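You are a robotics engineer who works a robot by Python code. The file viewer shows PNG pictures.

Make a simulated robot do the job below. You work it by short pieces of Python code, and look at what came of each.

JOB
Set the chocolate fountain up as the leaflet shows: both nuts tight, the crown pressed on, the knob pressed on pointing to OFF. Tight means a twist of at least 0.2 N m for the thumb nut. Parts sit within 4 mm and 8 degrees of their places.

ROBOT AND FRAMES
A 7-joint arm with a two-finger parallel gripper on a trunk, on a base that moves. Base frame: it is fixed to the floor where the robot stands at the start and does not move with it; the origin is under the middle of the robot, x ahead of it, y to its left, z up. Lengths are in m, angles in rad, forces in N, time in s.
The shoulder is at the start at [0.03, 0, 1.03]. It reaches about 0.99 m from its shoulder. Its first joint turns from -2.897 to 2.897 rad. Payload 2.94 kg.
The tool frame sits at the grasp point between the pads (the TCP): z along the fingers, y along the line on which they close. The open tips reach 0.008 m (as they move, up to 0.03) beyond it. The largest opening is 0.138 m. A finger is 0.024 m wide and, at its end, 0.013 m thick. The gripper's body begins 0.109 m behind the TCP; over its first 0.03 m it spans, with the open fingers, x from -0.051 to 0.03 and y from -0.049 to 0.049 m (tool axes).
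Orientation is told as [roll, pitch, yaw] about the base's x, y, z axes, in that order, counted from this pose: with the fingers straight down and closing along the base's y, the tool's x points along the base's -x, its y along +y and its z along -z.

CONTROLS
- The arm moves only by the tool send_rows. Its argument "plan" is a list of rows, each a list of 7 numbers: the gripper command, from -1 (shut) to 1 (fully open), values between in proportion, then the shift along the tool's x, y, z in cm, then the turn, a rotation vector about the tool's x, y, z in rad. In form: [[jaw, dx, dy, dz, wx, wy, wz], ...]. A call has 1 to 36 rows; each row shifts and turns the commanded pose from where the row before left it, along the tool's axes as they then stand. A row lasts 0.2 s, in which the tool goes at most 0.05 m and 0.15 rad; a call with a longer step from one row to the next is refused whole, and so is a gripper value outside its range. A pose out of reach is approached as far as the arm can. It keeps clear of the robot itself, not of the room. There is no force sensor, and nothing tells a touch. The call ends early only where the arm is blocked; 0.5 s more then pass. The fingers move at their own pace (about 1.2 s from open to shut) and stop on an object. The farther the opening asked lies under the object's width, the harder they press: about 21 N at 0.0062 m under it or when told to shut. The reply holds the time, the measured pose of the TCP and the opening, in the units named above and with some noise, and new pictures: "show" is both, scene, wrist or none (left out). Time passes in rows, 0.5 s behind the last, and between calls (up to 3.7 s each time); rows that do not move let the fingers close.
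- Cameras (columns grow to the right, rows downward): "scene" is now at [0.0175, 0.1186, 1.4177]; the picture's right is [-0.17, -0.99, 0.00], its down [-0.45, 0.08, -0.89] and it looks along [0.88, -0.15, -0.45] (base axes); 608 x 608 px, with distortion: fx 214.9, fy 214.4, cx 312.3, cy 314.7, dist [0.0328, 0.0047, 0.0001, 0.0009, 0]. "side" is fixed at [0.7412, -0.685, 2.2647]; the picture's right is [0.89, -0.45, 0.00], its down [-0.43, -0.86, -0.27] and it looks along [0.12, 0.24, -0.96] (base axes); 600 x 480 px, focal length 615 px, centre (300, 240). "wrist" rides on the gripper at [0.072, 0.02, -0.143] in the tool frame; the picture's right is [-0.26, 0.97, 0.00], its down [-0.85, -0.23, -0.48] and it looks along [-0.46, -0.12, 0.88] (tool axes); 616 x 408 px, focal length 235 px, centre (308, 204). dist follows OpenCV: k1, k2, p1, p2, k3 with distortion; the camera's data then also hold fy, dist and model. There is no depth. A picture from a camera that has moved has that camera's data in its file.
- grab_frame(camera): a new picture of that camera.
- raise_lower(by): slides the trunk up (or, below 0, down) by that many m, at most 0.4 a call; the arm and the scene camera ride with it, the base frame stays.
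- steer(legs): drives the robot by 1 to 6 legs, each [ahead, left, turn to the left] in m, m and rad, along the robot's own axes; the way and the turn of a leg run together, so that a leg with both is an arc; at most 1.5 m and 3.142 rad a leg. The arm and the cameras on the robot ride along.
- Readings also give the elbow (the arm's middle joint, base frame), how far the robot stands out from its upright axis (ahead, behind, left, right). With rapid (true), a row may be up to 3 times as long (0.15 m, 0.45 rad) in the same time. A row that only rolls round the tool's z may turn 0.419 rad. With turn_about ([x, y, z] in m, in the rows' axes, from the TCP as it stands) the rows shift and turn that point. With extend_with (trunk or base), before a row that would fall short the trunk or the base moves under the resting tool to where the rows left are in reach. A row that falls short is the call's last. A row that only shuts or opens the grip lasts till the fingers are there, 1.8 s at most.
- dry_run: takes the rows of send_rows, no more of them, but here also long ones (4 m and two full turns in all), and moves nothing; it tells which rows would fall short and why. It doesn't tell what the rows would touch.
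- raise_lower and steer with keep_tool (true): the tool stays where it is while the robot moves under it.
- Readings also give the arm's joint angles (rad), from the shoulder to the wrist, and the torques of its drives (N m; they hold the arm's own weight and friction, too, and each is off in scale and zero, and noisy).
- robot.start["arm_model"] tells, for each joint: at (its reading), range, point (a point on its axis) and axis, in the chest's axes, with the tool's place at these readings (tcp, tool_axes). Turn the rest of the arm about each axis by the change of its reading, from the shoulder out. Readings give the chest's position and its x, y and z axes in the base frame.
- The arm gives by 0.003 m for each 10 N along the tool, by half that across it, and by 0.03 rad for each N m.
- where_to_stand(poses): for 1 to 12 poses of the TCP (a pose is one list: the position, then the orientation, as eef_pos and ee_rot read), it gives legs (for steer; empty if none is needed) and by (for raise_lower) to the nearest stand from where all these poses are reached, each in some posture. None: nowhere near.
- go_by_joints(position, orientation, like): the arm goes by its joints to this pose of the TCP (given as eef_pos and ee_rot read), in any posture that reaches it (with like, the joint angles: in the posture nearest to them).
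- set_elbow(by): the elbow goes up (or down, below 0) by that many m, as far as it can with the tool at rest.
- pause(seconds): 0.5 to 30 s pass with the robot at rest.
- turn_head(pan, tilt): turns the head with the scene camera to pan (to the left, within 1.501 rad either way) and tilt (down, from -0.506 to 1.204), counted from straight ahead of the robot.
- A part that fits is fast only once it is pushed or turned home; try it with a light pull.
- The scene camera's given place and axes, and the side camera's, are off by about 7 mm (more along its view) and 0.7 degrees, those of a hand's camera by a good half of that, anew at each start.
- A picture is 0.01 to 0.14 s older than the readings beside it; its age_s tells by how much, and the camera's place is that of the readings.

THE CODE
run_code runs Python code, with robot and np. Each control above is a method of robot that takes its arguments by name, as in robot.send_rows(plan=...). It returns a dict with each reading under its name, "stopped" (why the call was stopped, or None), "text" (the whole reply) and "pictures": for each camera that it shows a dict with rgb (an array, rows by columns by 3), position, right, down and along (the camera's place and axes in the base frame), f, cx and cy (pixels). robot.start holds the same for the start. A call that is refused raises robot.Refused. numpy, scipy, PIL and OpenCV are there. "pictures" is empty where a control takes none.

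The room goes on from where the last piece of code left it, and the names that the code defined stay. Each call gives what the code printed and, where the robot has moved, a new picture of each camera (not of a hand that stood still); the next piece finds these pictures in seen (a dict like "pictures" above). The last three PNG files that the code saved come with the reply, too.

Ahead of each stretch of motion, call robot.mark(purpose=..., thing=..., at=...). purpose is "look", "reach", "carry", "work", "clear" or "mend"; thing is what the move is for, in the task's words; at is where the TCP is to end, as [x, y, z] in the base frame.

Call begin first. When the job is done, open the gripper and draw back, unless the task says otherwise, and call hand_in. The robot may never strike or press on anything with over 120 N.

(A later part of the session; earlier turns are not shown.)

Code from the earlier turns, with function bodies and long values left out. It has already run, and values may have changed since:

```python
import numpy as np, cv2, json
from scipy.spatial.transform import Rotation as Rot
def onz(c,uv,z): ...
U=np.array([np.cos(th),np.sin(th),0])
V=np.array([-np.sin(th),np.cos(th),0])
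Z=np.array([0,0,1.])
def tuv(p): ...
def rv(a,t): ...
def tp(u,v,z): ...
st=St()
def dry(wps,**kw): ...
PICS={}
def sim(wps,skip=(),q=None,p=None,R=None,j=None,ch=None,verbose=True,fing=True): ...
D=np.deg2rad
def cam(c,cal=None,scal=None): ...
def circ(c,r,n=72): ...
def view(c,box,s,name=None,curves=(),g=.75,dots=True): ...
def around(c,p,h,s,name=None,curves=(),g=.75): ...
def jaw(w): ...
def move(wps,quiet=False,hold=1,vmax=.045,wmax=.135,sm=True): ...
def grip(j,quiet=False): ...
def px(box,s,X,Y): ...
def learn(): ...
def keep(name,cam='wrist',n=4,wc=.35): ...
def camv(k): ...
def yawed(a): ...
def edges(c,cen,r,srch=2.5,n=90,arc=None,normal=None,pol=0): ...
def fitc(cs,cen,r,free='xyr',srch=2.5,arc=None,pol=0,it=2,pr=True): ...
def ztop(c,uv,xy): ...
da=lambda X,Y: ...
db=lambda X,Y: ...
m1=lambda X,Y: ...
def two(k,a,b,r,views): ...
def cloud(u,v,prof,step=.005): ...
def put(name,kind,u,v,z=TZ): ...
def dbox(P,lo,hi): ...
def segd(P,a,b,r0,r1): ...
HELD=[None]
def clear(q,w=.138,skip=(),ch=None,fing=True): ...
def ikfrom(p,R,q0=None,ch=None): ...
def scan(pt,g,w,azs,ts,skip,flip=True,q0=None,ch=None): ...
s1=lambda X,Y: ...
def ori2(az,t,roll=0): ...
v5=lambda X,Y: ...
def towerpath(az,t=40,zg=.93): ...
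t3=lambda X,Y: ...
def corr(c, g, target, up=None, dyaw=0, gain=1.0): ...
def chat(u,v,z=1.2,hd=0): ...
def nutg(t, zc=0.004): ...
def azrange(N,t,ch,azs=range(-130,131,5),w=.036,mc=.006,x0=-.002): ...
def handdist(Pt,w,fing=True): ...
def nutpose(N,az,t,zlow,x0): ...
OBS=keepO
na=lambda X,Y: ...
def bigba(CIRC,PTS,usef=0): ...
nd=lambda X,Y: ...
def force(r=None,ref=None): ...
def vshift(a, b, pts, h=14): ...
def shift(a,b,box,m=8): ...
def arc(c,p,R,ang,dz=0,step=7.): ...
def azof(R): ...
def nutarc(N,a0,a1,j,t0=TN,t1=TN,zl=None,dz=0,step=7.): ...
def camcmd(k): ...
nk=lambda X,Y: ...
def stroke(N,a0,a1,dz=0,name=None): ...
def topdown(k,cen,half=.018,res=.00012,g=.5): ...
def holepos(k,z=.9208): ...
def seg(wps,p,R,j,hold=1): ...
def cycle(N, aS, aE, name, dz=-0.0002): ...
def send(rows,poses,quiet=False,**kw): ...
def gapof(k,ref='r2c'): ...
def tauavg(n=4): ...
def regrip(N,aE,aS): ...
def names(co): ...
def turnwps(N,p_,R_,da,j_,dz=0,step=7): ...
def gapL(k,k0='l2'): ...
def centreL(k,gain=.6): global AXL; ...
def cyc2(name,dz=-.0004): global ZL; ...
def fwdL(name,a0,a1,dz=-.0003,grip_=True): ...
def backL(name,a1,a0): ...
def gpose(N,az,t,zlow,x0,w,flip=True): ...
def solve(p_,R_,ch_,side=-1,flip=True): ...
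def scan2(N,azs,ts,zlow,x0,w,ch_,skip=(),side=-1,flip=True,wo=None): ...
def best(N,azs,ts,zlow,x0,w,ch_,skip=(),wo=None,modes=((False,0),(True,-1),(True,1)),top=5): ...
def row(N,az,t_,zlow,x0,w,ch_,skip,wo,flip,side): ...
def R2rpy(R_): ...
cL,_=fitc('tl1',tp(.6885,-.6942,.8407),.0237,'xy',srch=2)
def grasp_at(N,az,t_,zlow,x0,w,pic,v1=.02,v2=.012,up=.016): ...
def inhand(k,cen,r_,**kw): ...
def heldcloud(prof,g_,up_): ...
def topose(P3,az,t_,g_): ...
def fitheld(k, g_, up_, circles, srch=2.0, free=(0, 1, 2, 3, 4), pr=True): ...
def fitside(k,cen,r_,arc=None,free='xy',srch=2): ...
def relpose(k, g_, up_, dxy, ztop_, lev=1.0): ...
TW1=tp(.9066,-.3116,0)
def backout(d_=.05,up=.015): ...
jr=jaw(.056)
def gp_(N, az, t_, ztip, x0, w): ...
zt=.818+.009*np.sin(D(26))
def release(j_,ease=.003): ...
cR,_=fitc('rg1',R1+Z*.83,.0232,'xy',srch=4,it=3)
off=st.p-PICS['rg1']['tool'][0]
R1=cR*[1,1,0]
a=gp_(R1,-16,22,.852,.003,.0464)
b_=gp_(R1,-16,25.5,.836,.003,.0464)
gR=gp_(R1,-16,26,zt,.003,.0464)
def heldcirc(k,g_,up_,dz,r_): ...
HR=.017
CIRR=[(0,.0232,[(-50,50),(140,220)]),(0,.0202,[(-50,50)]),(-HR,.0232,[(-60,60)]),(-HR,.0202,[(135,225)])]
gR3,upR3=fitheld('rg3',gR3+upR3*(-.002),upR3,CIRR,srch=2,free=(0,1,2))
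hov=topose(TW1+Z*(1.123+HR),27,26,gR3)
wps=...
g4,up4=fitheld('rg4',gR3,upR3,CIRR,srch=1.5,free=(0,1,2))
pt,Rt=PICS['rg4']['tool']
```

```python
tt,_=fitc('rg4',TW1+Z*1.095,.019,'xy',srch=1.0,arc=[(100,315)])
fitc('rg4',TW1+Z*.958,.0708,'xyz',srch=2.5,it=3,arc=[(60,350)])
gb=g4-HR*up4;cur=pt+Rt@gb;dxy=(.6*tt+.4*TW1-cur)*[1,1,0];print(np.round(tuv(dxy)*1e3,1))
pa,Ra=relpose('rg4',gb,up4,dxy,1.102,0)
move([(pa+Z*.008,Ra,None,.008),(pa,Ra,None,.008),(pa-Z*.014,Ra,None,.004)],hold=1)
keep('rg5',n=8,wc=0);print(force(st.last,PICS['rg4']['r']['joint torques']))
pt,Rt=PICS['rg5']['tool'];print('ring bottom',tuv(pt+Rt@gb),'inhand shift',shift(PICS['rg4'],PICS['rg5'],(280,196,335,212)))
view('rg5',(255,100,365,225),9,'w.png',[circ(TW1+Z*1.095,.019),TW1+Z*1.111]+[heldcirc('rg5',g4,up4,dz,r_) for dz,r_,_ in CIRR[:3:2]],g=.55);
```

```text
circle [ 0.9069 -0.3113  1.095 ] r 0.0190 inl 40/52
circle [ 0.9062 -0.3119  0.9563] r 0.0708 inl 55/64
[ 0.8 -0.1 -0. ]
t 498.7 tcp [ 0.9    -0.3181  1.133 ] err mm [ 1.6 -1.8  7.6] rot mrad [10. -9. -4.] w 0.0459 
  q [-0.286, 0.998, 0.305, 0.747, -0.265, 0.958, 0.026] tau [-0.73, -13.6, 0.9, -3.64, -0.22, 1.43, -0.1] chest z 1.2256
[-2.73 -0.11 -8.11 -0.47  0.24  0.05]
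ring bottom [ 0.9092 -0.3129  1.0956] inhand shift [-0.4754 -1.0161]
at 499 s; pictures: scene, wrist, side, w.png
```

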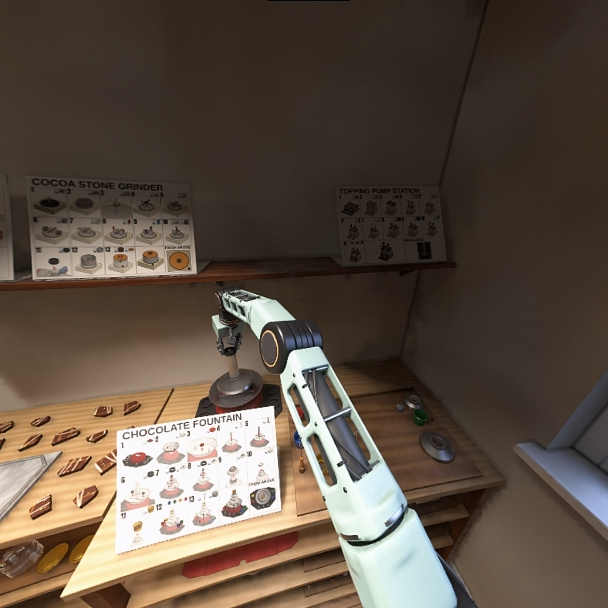

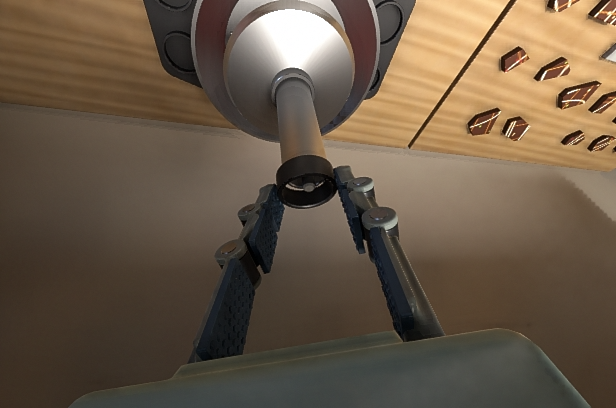

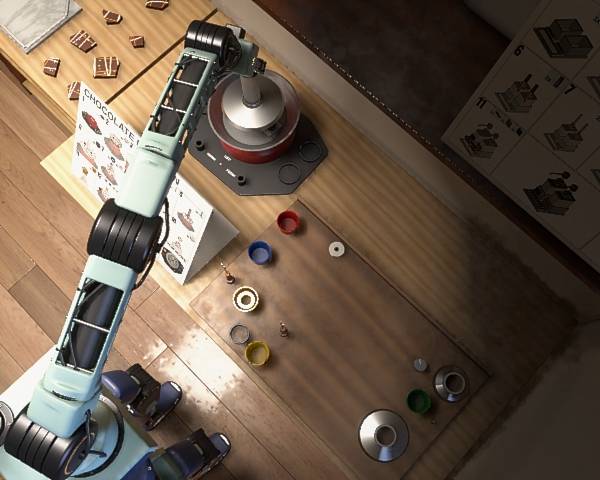

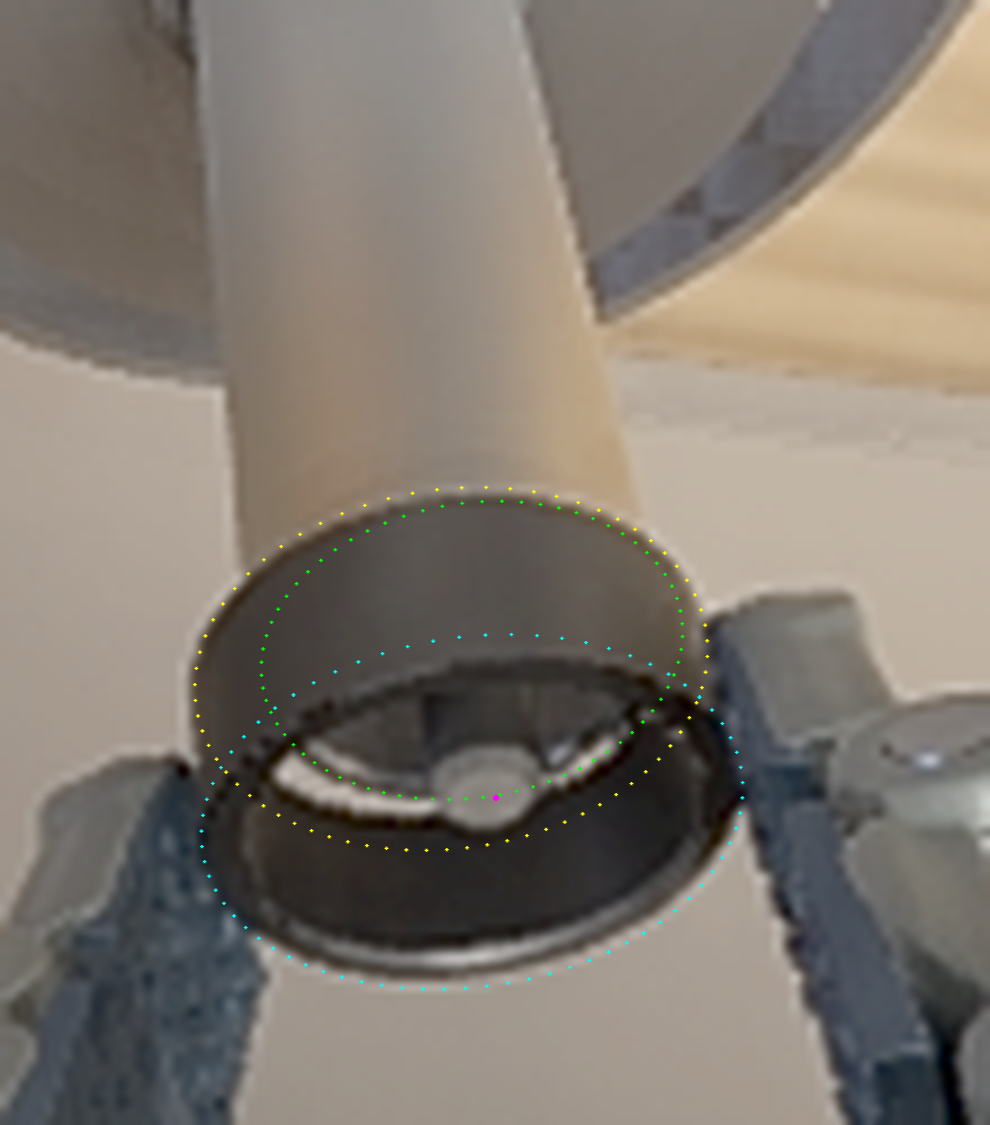

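```python
g5,up5=fitheld('rg5',g4,up4,[(0,.0232,[(140,220)]),(-HR,.0232,[(-70,70)]),(-HR,.0202,[(135,175)]),(0,.0202,[(-45,45)])],srch=2.5,free=(0,1,2,3))
pt,Rt=PICS['rg5']['tool'];rb=pt+Rt@(g5-HR*up5);print('ring bottom',tuv(rb))
fitc('rg5',TW1+Z*.958,.0708,'xyz',srch=2.5,it=3,arc=[(60,350)])
cc=cam('rg5');b=(255,100)
print('pin top',[tuv(onz(cc,px(b,9,486,787),z)) for z in (1.109,1.111,1.113)])
print('pin tl6',[tuv(onz(cam('tl6'),px((200,20),5,535,803),z)) for z in (1.109,1.111,1.113)])
for P in ((310,752),(350,778),(400,792),(570,775),(610,748)):
    x=onz(cc,px(b,9,*P),1.095);print(np.round(tuv(x),4),round(np.linalg.norm((x-TW1)[:2]),4))
view('rg5',(275,150,345,215),15,'w.png',[circ(TW1+Z*1.095,.019),TW1+Z*1.111]+[heldcirc('rg5',g5,up5,dz,r_) for dz,r_ in ((0,.0232),(-HR,.0232),(-HR,.0202))],g=.55);
```

```text
rg5 g [-1.1 -0.1 25.8] up(world uv, deg) [1.11 0.19] inl 55/74
ring bottom [ 0.9109 -0.3125  1.0935]
circle [ 0.907  -0.3131  0.9562] r 0.0708 inl 60/68
pin top [array([ 0.9075, -0.312 ,  1.109 ]), array([ 0.9053, -0.3128,  1.111 ]), array([ 0.903 , -0.3136,  1.113 ])]
pin tl6 [array([ 0.907 , -0.3106,  1.109 ]), array([ 0.9046, -0.3114,  1.111 ]), array([ 0.9023, -0.3122,  1.113 ])]
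[ 0.9199 -0.3243  1.095 ] 0.0184
[ 0.9232 -0.3199  1.095 ] 0.0185
[ 0.9248 -0.3147  1.095 ] 0.0185
[ 0.9209 -0.2987  1.095 ] 0.0193
[ 0.9167 -0.2958  1.095 ] 0.0188
at 499 s; pictures: w.png
```

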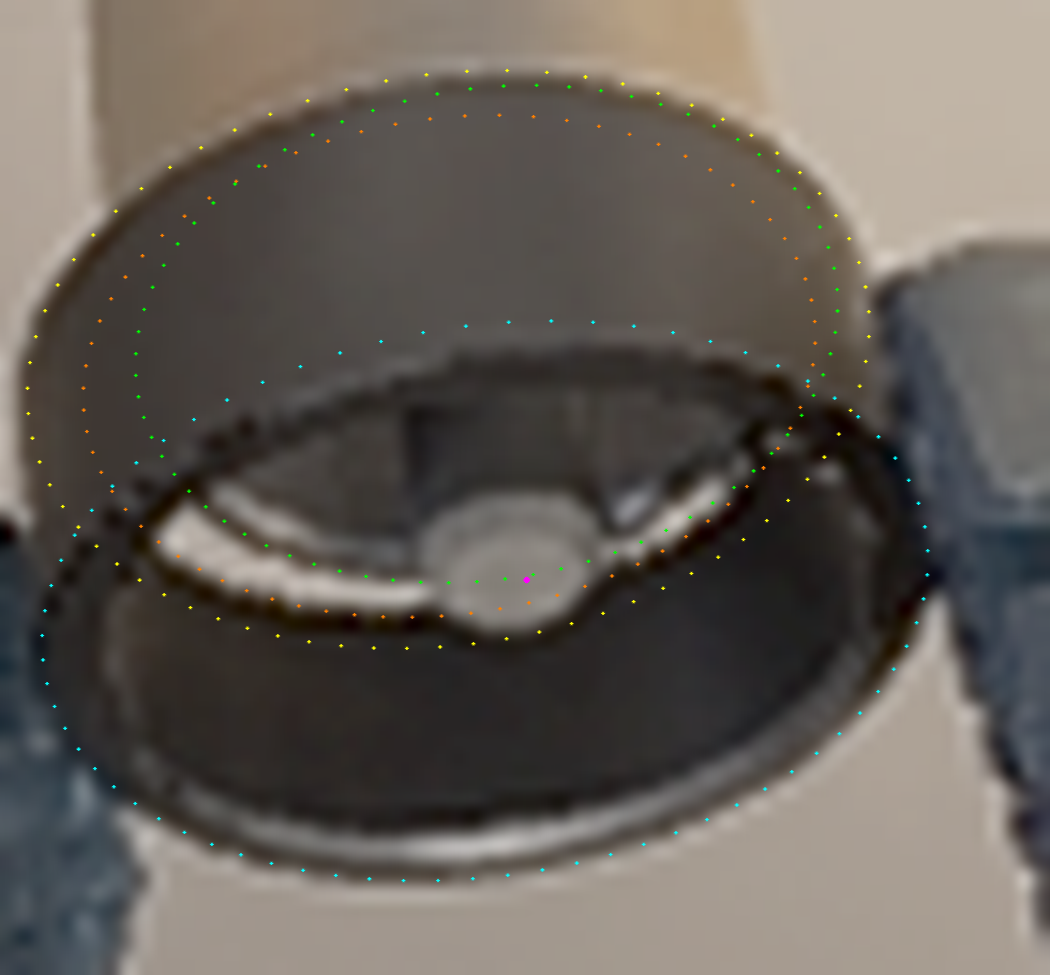

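```python
robot.mark(purpose='mend',thing='first spacer ring',at=[float(x) for x in st.p-U*.002])
move([(st.p+Z*.0055,None,None,.003),(st.p+Z*.0058-U*.002,None,None,.0015)],hold=2)
keep('rg6',n=8,wc=0);print(force(st.last,PICS['rg4']['r']['joint torques']))
g6,up6=fitheld('rg6',g4,up4,[(0,.0232,[(140,220)]),(-HR,.0232,[(-70,70)]),(0,.0202,[(-45,45)])],srch=2.5,free=(3,))
pt,Rt=PICS['rg6']['tool'];print('ring bottom',tuv(pt+Rt@(g6-HR*up6)))
view('rg6',(275,150,345,215),15,'w.png',[circ(TW1+Z*1.095,.019),TW1+Z*1.111]+[heldcirc('rg6',g6,up6,dz,r_) for dz,r_ in ((0,.0232),(-HR,.0232),(-HR,.0202))],g=.55);
```

```text
t 500.4 tcp [ 0.8961 -0.3171  1.1306] err mm [-0.3 -0.8 -0.5] rot mrad [ 3. -2. -1.] w 0.0459 
  q [-0.288, 0.991, 0.304, 0.757, -0.265, 0.963, 0.026] tau [0.64, -21.17, 1.58, -7.17, -0.23, -0.03, 0.1] chest z 1.2258
[-2.07 -1.07  0.04 -0.08  0.04 -0.05]
rg6 g [-0.   0.3 22.8] up(world uv, deg) [1.54 0.6 ] inl 32/65
ring bottom [ 0.9045 -0.3125  1.0932]
at 500 s; pictures: scene, wrist, side, w.png
```

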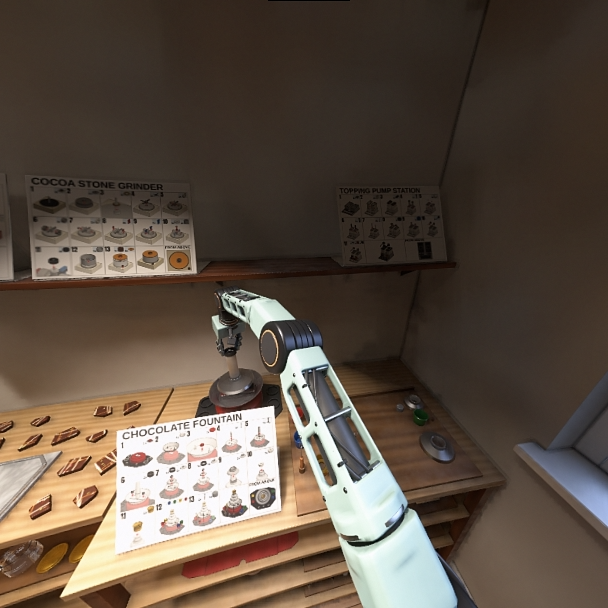

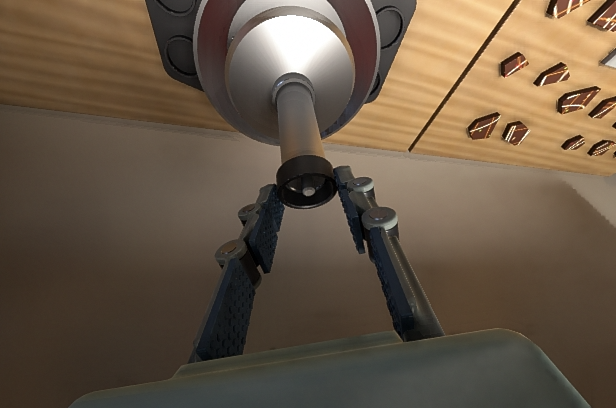

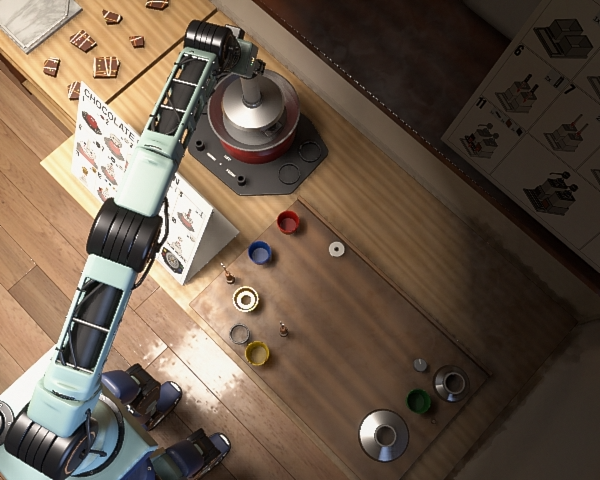

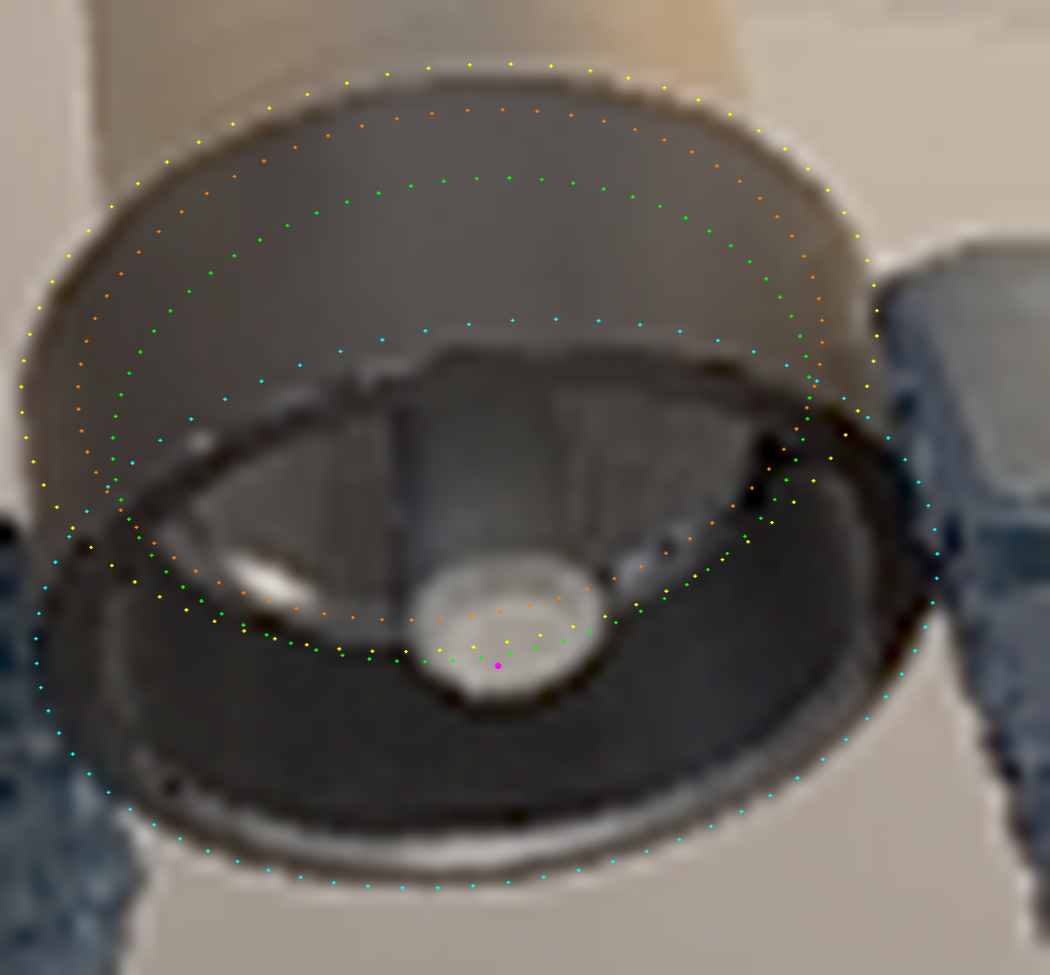

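```python
gc=g4-HR/2*up4;print('cmd ring centre',tuv(st.p+st.R@gc))
AXC=tp(.9060,-.3115,0)
R28=rv(np.cross(U*np.cos(D(27))+V*np.sin(D(27)),Z),D(2.5))@st.R;print(np.degrees(np.arccos(-R28[2,2])))
def at(z_,R_=None,g_=None,ax=None):
    R_=st.R if R_ is None else R_;return (AXC if ax is None else ax)+Z*z_-R_@g_,R_
zc=.9784+HR/2
robot.mark(purpose='carry',thing='first spacer ring',at=[float(x) for x in at(zc,R28,gc)[0]])
move([at(1.088,R28,gc)+(None,.006),at(zc+.006,R28,gc)+(None,.016),at(zc-.0015,R28,gc)+(None,.003)],hold=1)
keep('rg7',n=8,wc=0);print(st.last['joint torques'])
pt,Rt=PICS['rg7']['tool'];print('ring centre',tuv(pt+Rt@gc))
view('rg7',(240,120,380,230),8,'w.png',[circ(TW1+Z*.9784,.0237)],g=.55);
```

```text
cmd ring centre [ 0.9052 -0.3115  1.1022]
28.49129195146215
t 503.5 tcp [ 0.8961 -0.3194  1.0167] err mm [-0.  -2.5  2.8] rot mrad [-0. -6. -4.] w 0.0454 
  q [-0.279, 1.052, 0.258, 0.991, -0.288, 0.625, 0.07] tau [0.27, -18.93, 1.13, -6.22, -0.32, -0.31, 0.12] chest z 1.225
[0.27, -18.93, 1.13, -6.22, -0.32, -0.31, 0.12]
ring centre [ 0.9062 -0.314   0.9883]
at 504 s; pictures: scene, wrist, side, w.png
```

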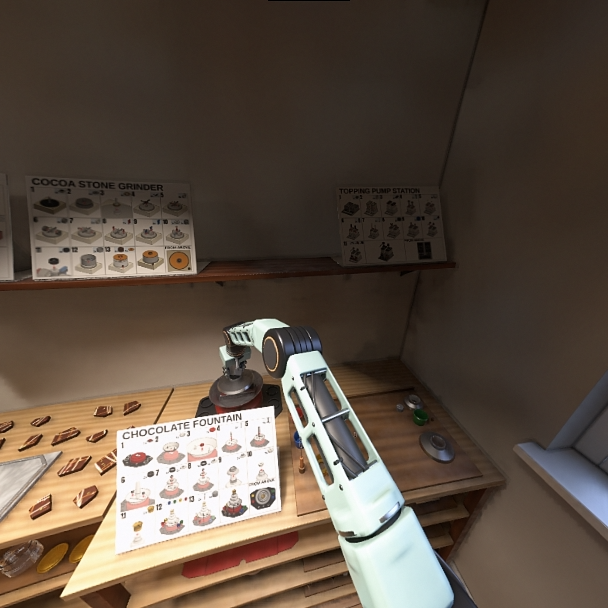

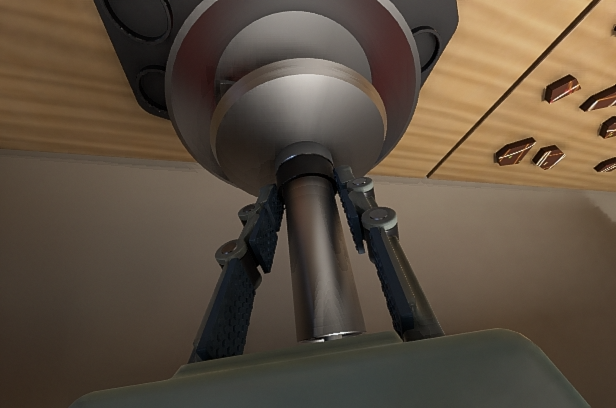

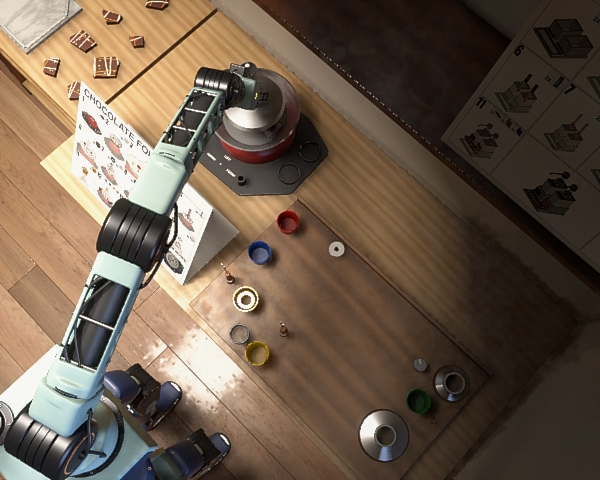

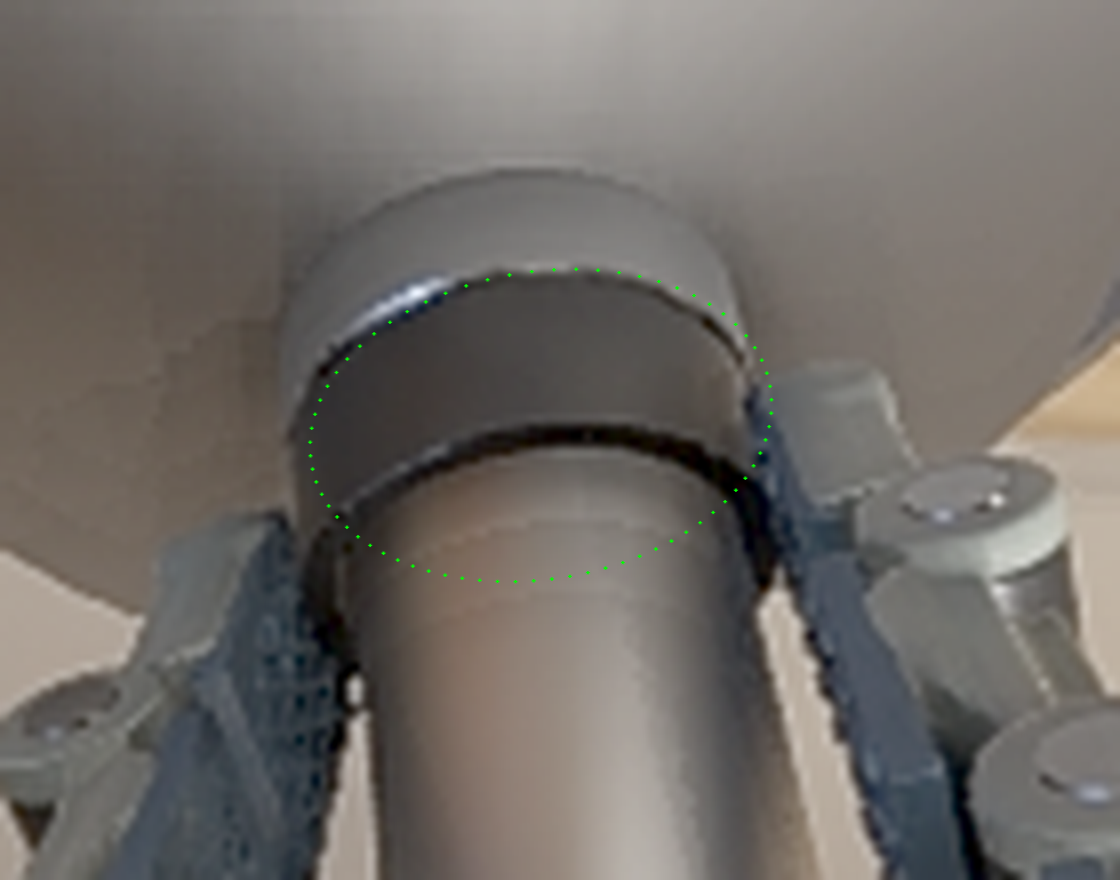

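```python
HELD[0]=None;OBS['ring1f']=cloud(.9066,-.3116,[(.0235,.978),(.0235,.996)],.005)
cM=tp(.5714,-1.0524,.8407)
gM=gpose(cM,-15,30,.8297,.005,.0474,False);jt=jaw(.062)
wps=[(backout(.05,.03),st.R,jr,.025),(tp(.80,-.50,1.07),ori2(15,30),jt),(tp(.69,-.85,1.03),ori2(-5,30),None),(gM[0]+Z*.085+V*.015,gM[1],None),(gM[0]+Z*.035,gM[1],None,.025)]
q=sim([(st.p+Z*.003,st.R,jr)]+wps)
robot.mark(purpose='clear',thing='first spacer ring',at=[float(x) for x in wps[0][0]])
release(jr);keep('rg8',n=4)
robot.mark(purpose='reach',thing='middle tier',at=[float(x) for x in gM[0]])
move(wps);learn();keep('tm1',n=8)
cM,_=fitc('tm1',cM,.0205,'xy',srch=3.5,it=3);fitc('tm1',cM,.0237,'xy',srch=1.5)
for z0,r0,arc_,nm in ((.8203,.056,[(60,270)],'skirt top edge'),(.8105,.0607,[(110,220)],'skirt foot'),(.827,.0237,[(120,210)],'collar base')):
    print(nm,end=' ');fitc('tm1',cM*[1,1,0]+Z*z0,r0,'r' if r0>.05 else 'z',srch=3,it=3,arc=arc_)
around('tm1',cM-Z*.01,95,6,'w.png',[circ(cM,.0205),circ(cM-Z*.0137,.0237),circ(cM-Z*.0302,.0607),circ(cM-Z*.0204,.056)],g=.65);
```

```text
n 48 ikerr 0.0000 q [ 1.4   0.93  0.52  1.89 -0.32  0.04 -0.56] limit margin 0.52 clear [((0.004, 0), 'ring1f'), ((0.008, 0), 'tierLf'), ((0.008, 0), 'tower'), ((0.025, 47), 'tierM'), ((0.058, 11), 'leaf')]
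t 510.0 tcp [ 0.5612 -1.0507  0.8963] err mm [-0.  -1.1 -0.1] rot mrad [1. 2. 2.] w 0.0616 
  q [1.398, 0.932, 0.522, 1.88, -0.312, 0.054, -0.578] tau [-0.47, -15.88, 4.48, -3.99, -0.1, -0.67, 0.15] chest z 1.225
circle [ 0.5748 -1.0536  0.8407] r 0.0205 inl 54/86
circle [ 0.5745 -1.0537  0.8407] r 0.0237 inl 51/71
skirt top edge circle [ 0.5748 -1.0536  0.8203] r 0.0553 inl 6/11
skirt foot circle [ 0.5748 -1.0536  0.8105] r 0.0583 inl 27/27
collar base circle [ 0.5748 -1.0536  0.8266] r 0.0237 inl 22/22
box (np.int64(206), np.int64(57)) s 6
at 510 s; pictures: scene, wrist, side, w.png
```

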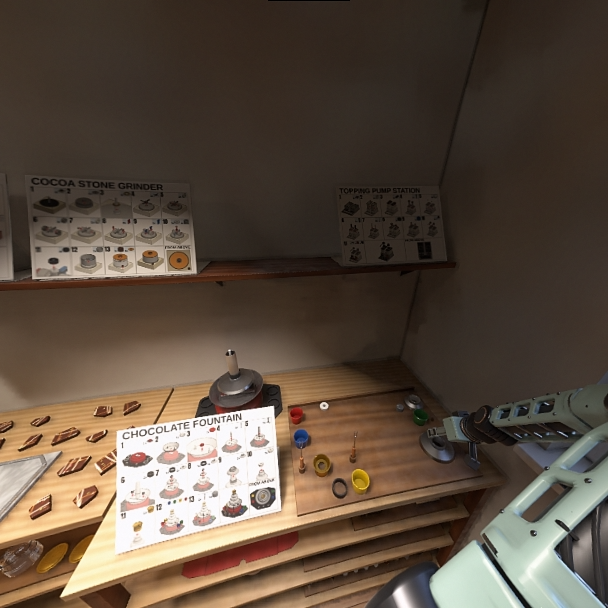

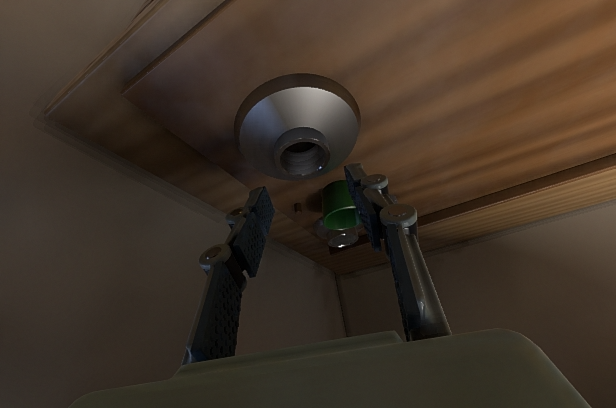

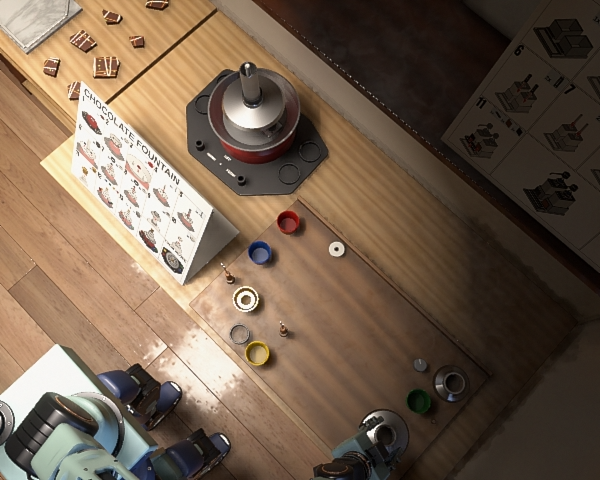

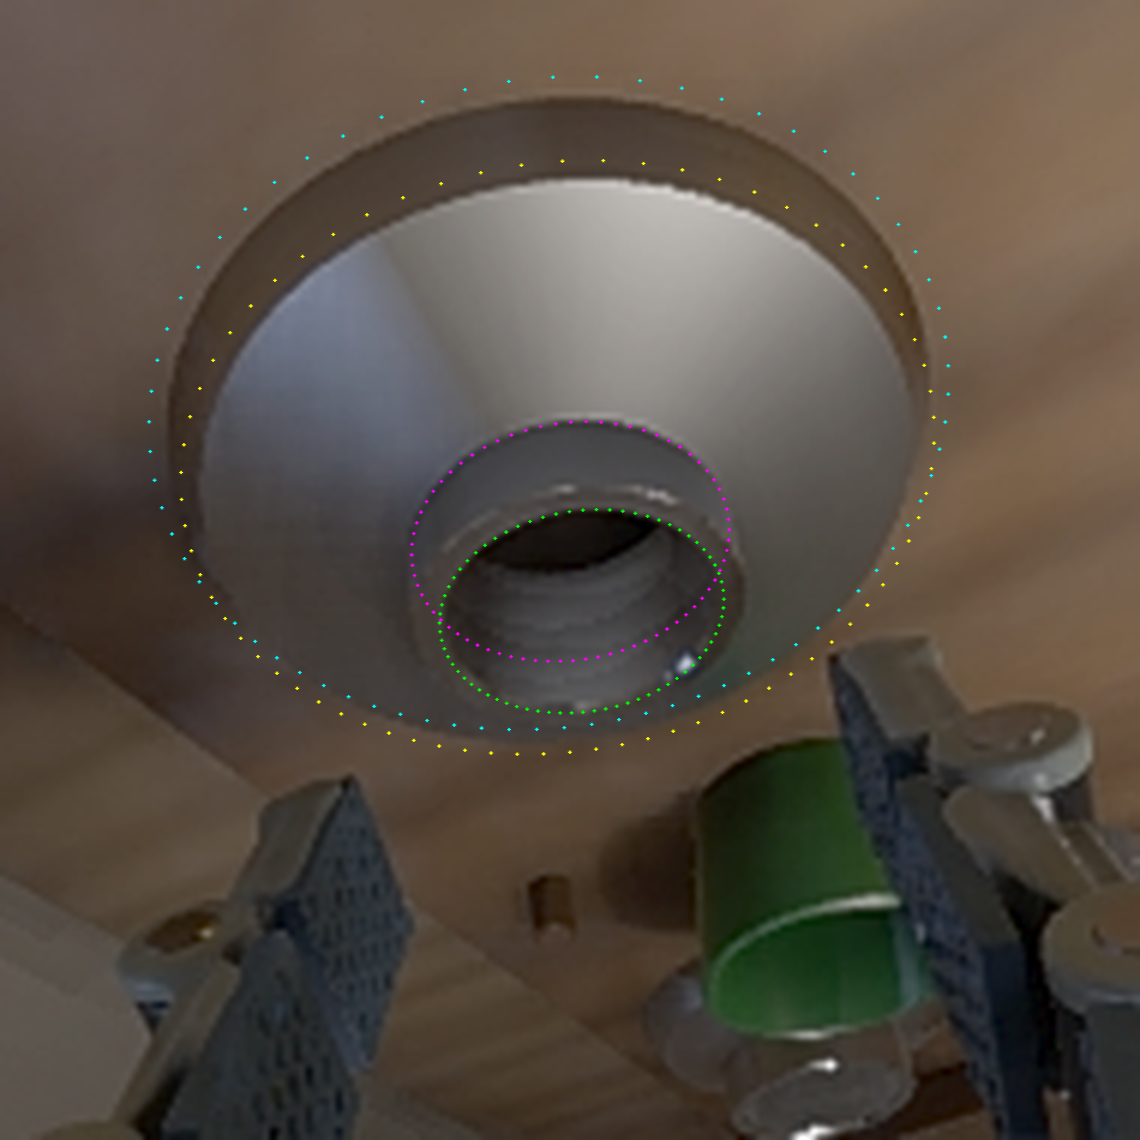

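```python
fitc('tm1',cM,.0205,'xyz',srch=1.2);fitc('tl1',cL,.0205,'xyz',srch=1.2)
_,rMu=fitc('tm1',cM-Z*.0204,.0535,'r',srch=2,arc=[(60,270)])
cMg=cM-U*.0008
robot.mark(purpose='reach',thing='middle tier',at=[float(x) for x in gpose(cMg,-15,30,.8302,.005,.0474,False)[0]])
grasp_at(cMg,-15,30,.8302,.005,.0474,'tm1');keep('tm2',n=6)
grip(-1);keep('tm3',n=8)
CIRM=[(0,.0205,[(-180,180)]),(-.0302,.0583,[(-80,80)]),(-.0204,rMu,[(-110,110),(165,195)])]
pt,Rt=PICS['tm3']['tool'];gT,upT=fitheld('tm3',Rt.T@(cM-pt),Rt.T@Z,CIRM,srch=2.5);print(tuv(pt+Rt@gT))
view('tm3',(220,80,400,230),6,'w.png',[heldcirc('tm3',gT,upT,dz,r_) for dz,r_,_ in CIRM],g=.55);
```

```text
circle [ 0.5771 -1.0545  0.8381] r 0.0205 inl 63/86
circle [ 0.6885 -0.6942  0.8408] r 0.0205 inl 69/80
circle [ 0.5748 -1.0536  0.8203] r 0.0535 inl 46/50
t 511.4 tcp [ 0.5641 -1.0519  0.8612] err mm [ 0.3 -1.6 -0.8] rot mrad [1. 3. 1.] w 0.0616 
  q [1.363, 1.014, 0.483, 1.84, -0.323, 0.007, -0.586] tau [-0.4, -16.05, 4.37, -3.2, -0.1, -0.64, 0.04] chest z 1.225
t 512.5 tcp [ 0.5641 -1.0518  0.8612] err mm [ 0.4 -1.5 -0.8] rot mrad [-1. -4.  2.] w 0.0464 
  q [1.37, 1.016, 0.487, 1.845, -0.326, -0.003, -0.588] tau [-0.46, -16.86, 4.51, -3.57, -0.08, -0.6, 0.11] chest z 1.225
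tm3 g [ 1.   0.  24.1] up(world uv, deg) [-0.03  0.03] inl 143/171
[ 0.5749 -1.0541  0.8402]
at 513 s; pictures: scene, wrist, side, w.png
```

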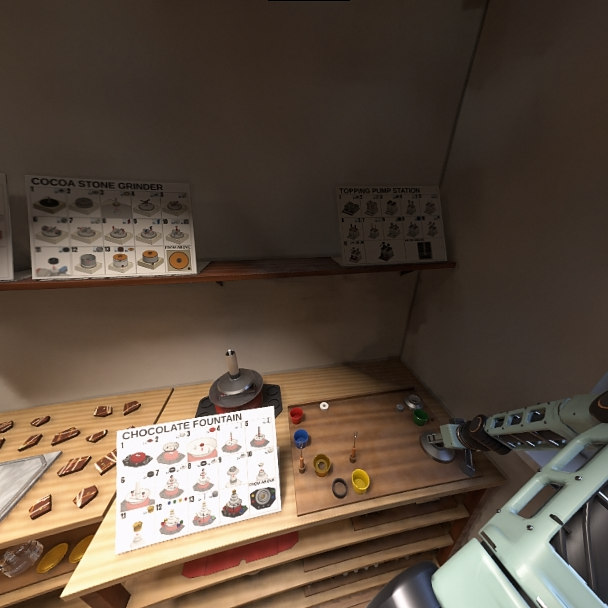

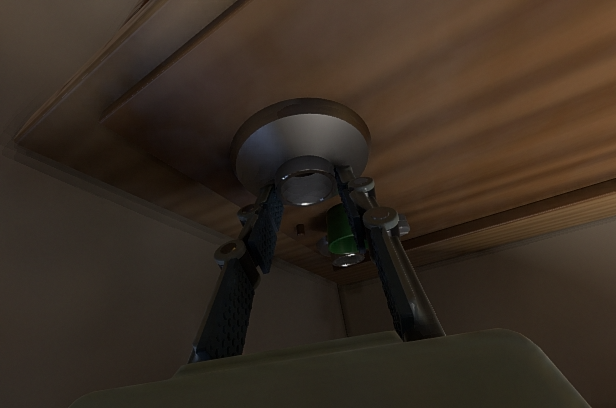

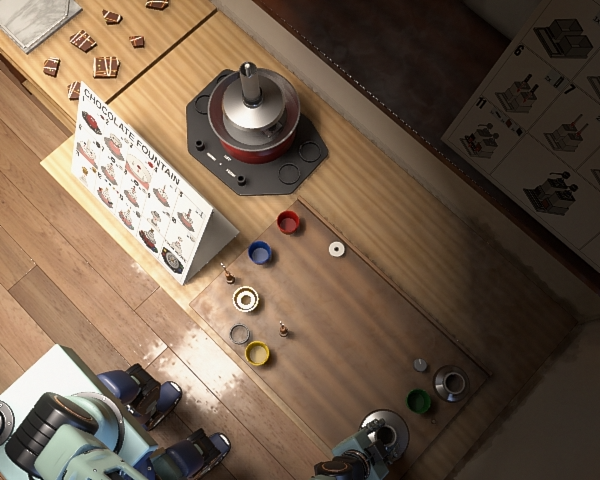

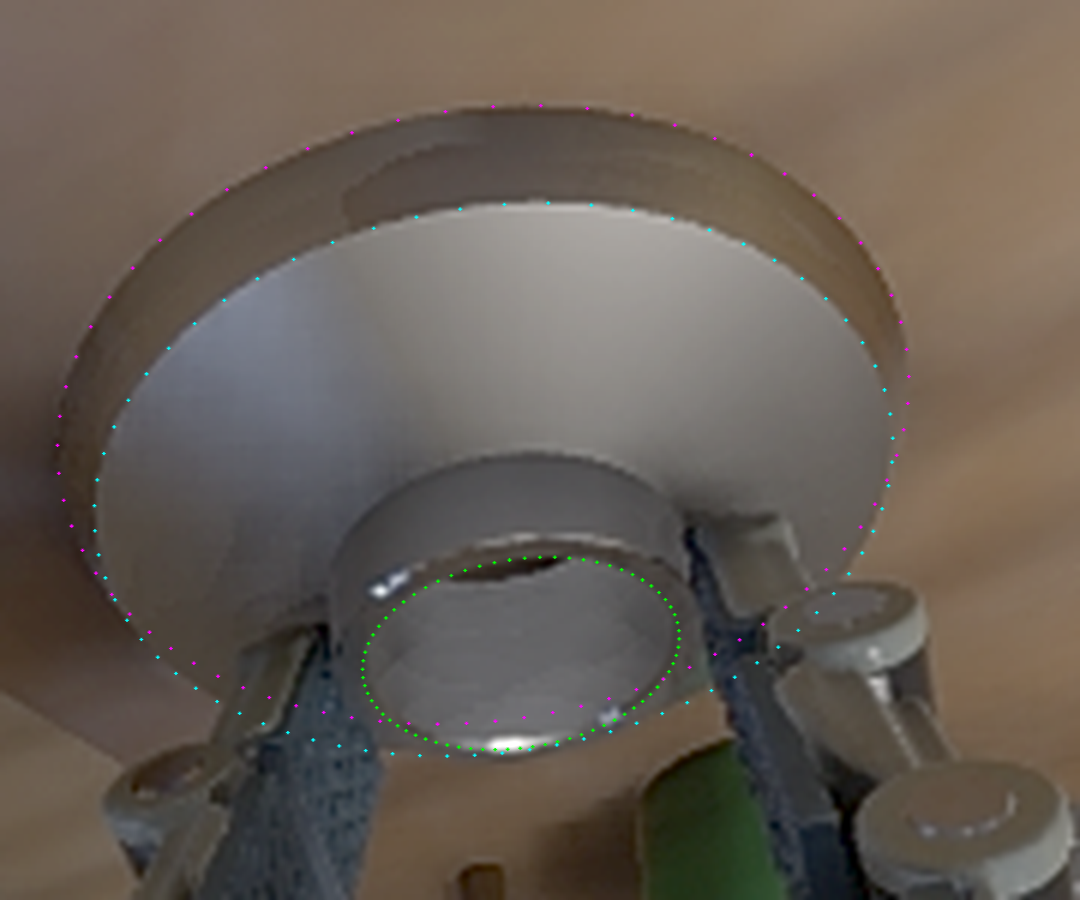

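```python
HELD[0]=heldcloud([(.0583,-.03),(.0535,-.02),(.024,-.013)],gT,upT);del OBS['tierM']
def carry_to_tower(g_,h_,t_,via,zb=1.104):
    top=topose(TW1+Z*(1.13+h_),27,t_,g_);low=topose(TW1+Z*(zb+h_),27,t_,g_)
    return via+[(top[0]-U*.03-V*.045+Z*.005,ori2(24,t_),-1),top+(-1,.025),low+(-1,.01)]
wps=carry_to_tower(gT,.03,30,[(st.p+Z*.05,st.R,-1,.025),(tp(.63,-.95,1.03),ori2(-8,30),-1),(tp(.77,-.60,1.16),ori2(14,30),-1)])
q=sim([w[:2]+(jaw(.047),) for w in wps])
robot.mark(purpose='carry',thing='middle tier',at=[float(x) for x in topose(TW1+Z*1.026,27,30,gT)[0]])
move(wps,vmax=.042,hold=2);learn();keep('tm4',n=10)
g4,up4=fitheld('tm4',gT,upT,CIRM);pt,Rt=PICS['tm4']['tool'];print('bottom',tuv(pt+Rt@(g4-.03*up4)))
fitc('tm4',TW1+Z*.957,.0708,'xyz',srch=2.5,it=3,arc=[(70,340)])
fitc('tm4',TW1+Z*.957,.0708,'xy',srch=2.5,it=3,arc=[(70,340)])
view('tm4',(200,0,410,220),5,'w.png',[circ(TW1+Z*.957,.0708),circ(TW1+Z*.996,.0232),TW1+Z*1.11],g=.6);
```

```text
n 50 ikerr 0.0000 q [-0.17  0.94  0.55  0.87 -0.52  0.9   0.14] limit margin 0.52 clear [((0.019, 1), 'green'), ((0.021, 49), 'tower'), ((0.036, 0), 'table'), ((0.037, 47), 'shelf')]
t 519.6 tcp [ 0.8958 -0.3172  1.1558] err mm [-0.9 -0.5  0.4] rot mrad [ 2. -7.  3.] w 0.0464 
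  q [-0.164, 0.937, 0.559, 0.892, -0.524, 0.883, 0.148] tau [-0.06, -20.85, 3.28, -8.08, -0.29, -0.92, 0.08] chest z 1.2271
tm4 g [ 1.1  0.1 24.2] up(world uv, deg) [-0.57 -0.03] inl 157/179
bottom [ 0.9064 -0.3118  1.1042]
circle [ 0.9066 -0.3119  0.9563] r 0.0708 inl 40/46
circle [ 0.9065 -0.3119  0.957 ] r 0.0708 inl 40/49
at 520 s; pictures: scene, wrist, side, w.png
```

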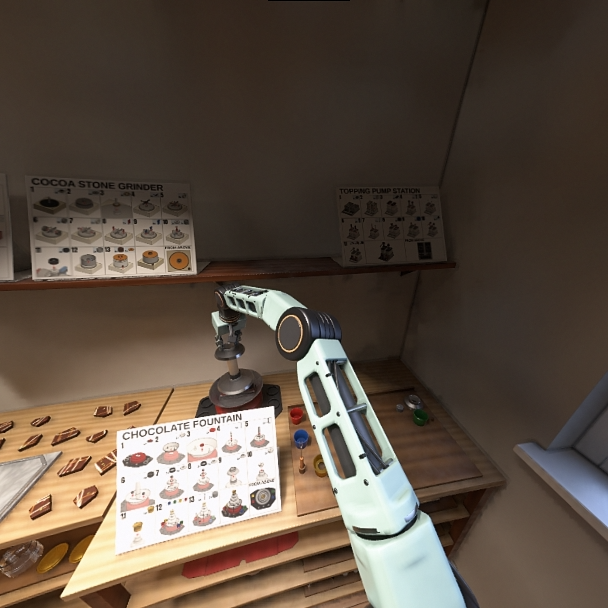

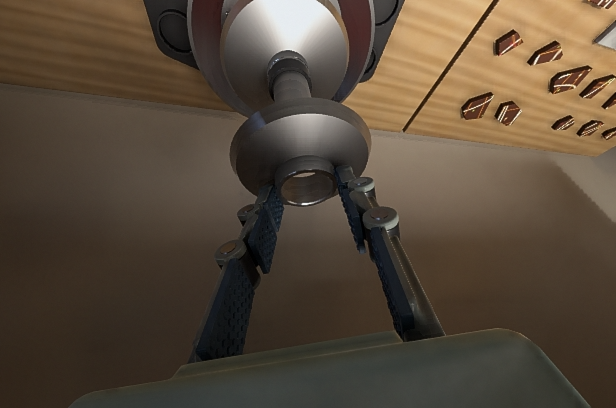

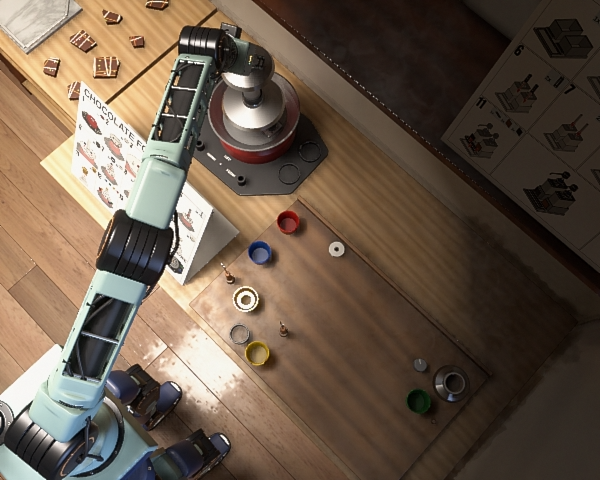

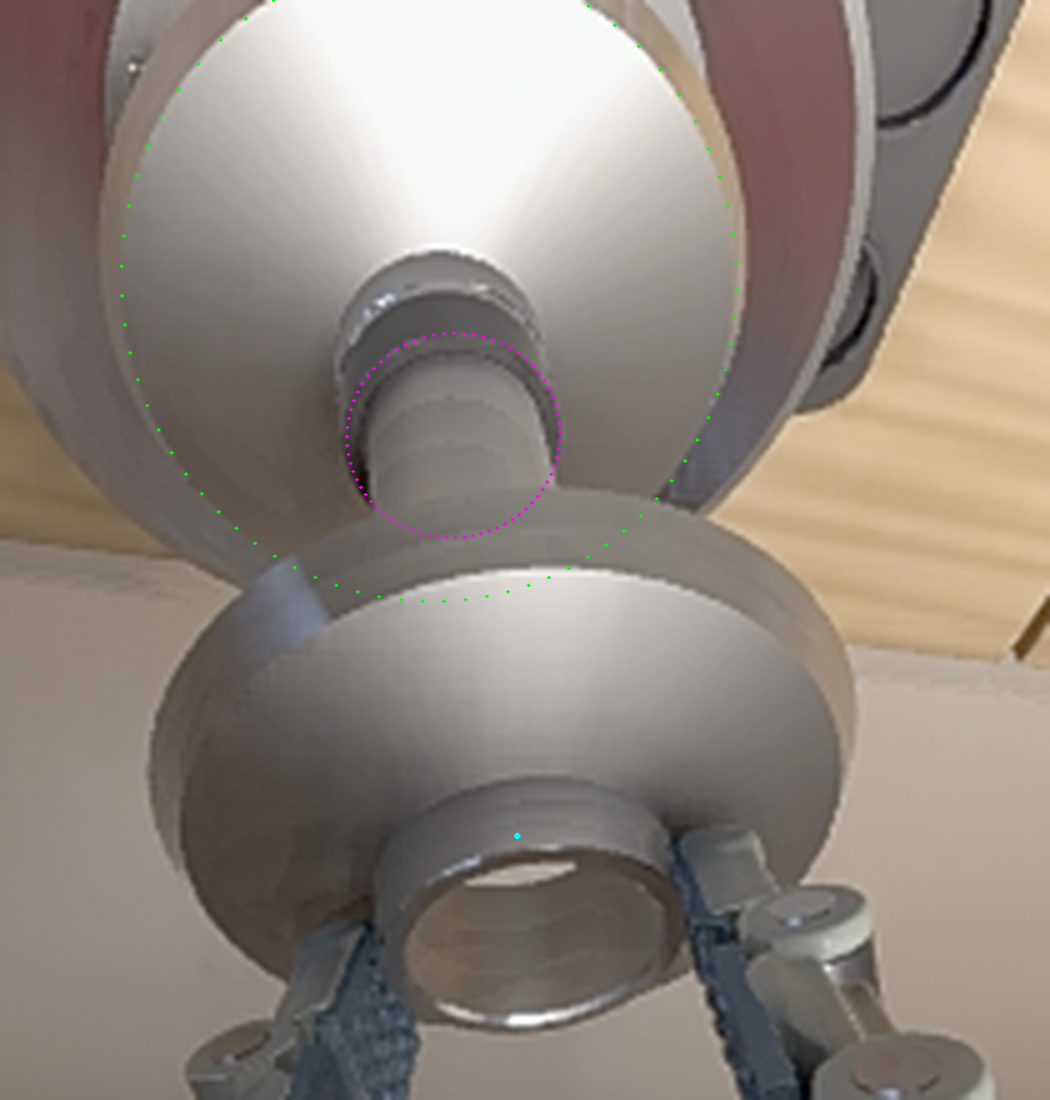

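```python
gb=g4-.03*up4;pa,Ra=relpose('tm4',gb,up4,-U*.0002,1.0905,.5)
move([(pa,Ra,None,.004)],hold=1);r=st.last;f_=force(r,PICS['tm4']['r']['joint torques']);ez=r['eef_pos'][2]-st.p[2];print(f_,ez)
keep('tm5',n=6,wc=0)
if ez<.0022 and f_[2]>-2.5:
    print('cmd axis',tuv(st.p+st.R@gb));ax=(st.p+st.R@gb)*[1,1,0]*.5+AXC*.5
    move([at(1.002,None,gb,ax)+(None,.016),at(.9942,None,gb,ax)+(None,.003)],hold=1)
    keep('tm6',n=8,wc=0);pt,Rt=PICS['tm6']['tool'];print('bottom',tuv(pt+Rt@gb),force(st.last,PICS['tl7']['r']['joint torques']))
```

```text
t 521.2 tcp [ 0.8957 -0.317   1.142 ] err mm [-0.9 -0.3  0.2] rot mrad [-4. -2.  2.] w 0.0464 
  q [-0.168, 0.955, 0.55, 0.897, -0.527, 0.871, 0.15] tau [-0.03, -21.21, 3.66, -7.93, -0.24, -0.77, 0.01] chest z 1.2271
[-1.15 -0.51  0.59  0.06 -0.02  0.11] 0.0003296968307318071
cmd axis [ 0.9064 -0.3116  1.0902]
t 523.7 tcp [ 0.8968 -0.3172  1.0494] err mm [ 0.4 -0.5  3.6] rot mrad [-2. -8.  2.] w 0.0464 
  q [-0.175, 1.031, 0.482, 1.012, -0.557, 0.67, 0.202] tau [-0.26, -17.82, 3.0, -4.72, -0.11, 0.46, 0.0] chest z 1.2272
bottom [ 0.907  -0.3121  0.9979] [-2.6  -1.62 -2.93  0.1  -0.19  0.18]
at 524 s; pictures: scene, wrist, side
```

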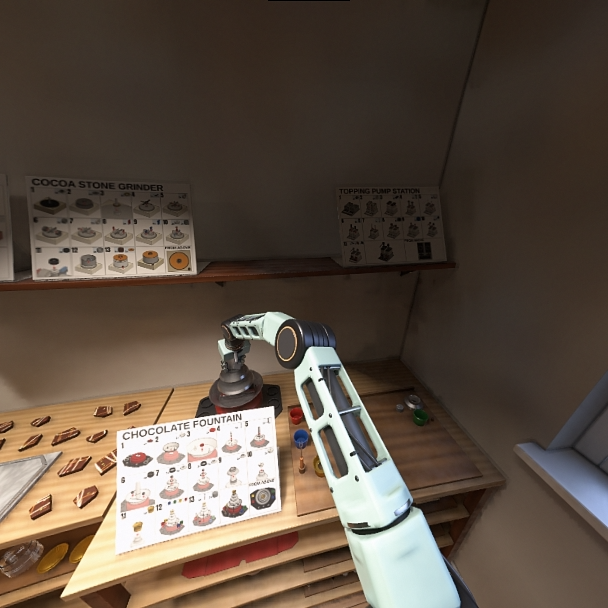

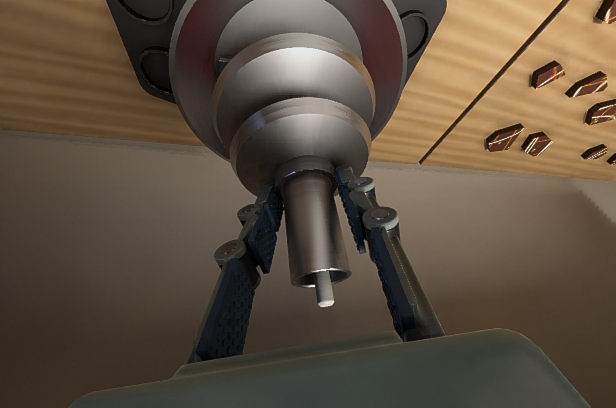

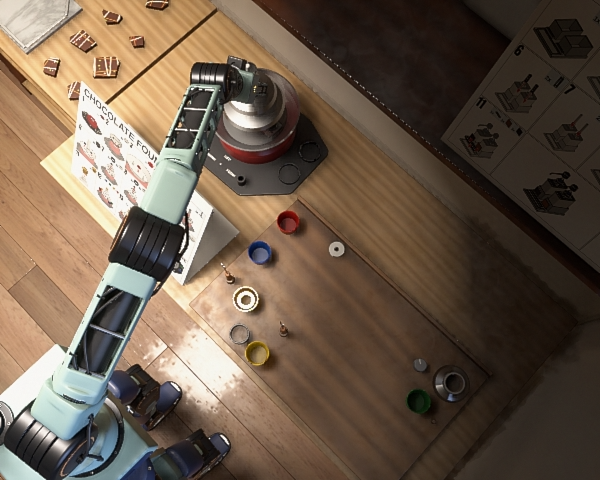

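```python
HELD[0]=None;put('tierMf','tierM',.9066,-.3116,.9965)
cR=tp(.505,-.660,.8287)
gR=gp_(cR,80,26,zt,.003,.0464)
wps=[(backout(.05,.03),st.R,jr,.025),(tp(.78,-.50,1.10),ori2(40,28),None),(tp(.60,-.65,1.06),ori2(68,22),None),gp_(cR-U*.004-V*.008,80,24,.955,.003,.0464)+(None,),gp_(cR,80,26,.865,.003,.0464)+(None,.025)]
q=sim([(st.p+Z*.003,st.R,jr)]+wps);sim([gR+(jr,)],q=q,p=wps[-1][0],R=wps[-1][1],j=jr)
print(dry(wps+[gR+(jr,)]))
```

```text
n 36 ikerr 0.0000 q [ 1.25  0.99  0.86  2.28 -0.76  0.41 -1.26] limit margin 0.24 clear [((0.002, 0), 'tierMf'), ((0.008, 0), 'tower'), ((0.022, 0), 'ring1f'), ((0.022, 35), 'crown'), ((0.03, 34), 'fork2'), ((0.032, 35), 'ring2')]
n 3 ikerr 0.0000 q [ 1.16  1.07  0.74  2.23 -0.82  0.33 -1.25] limit margin 0.30 clear [((0.004, 2), 'ring2'), ((0.014, 0), 'crown'), ((0.015, 2), 'yellow'), ((0.028, 2), 'table'), ((0.03, 2), 'fork2')]
('every row is in reach', 20)
at 524 s; pictures: scene, wrist, side
```

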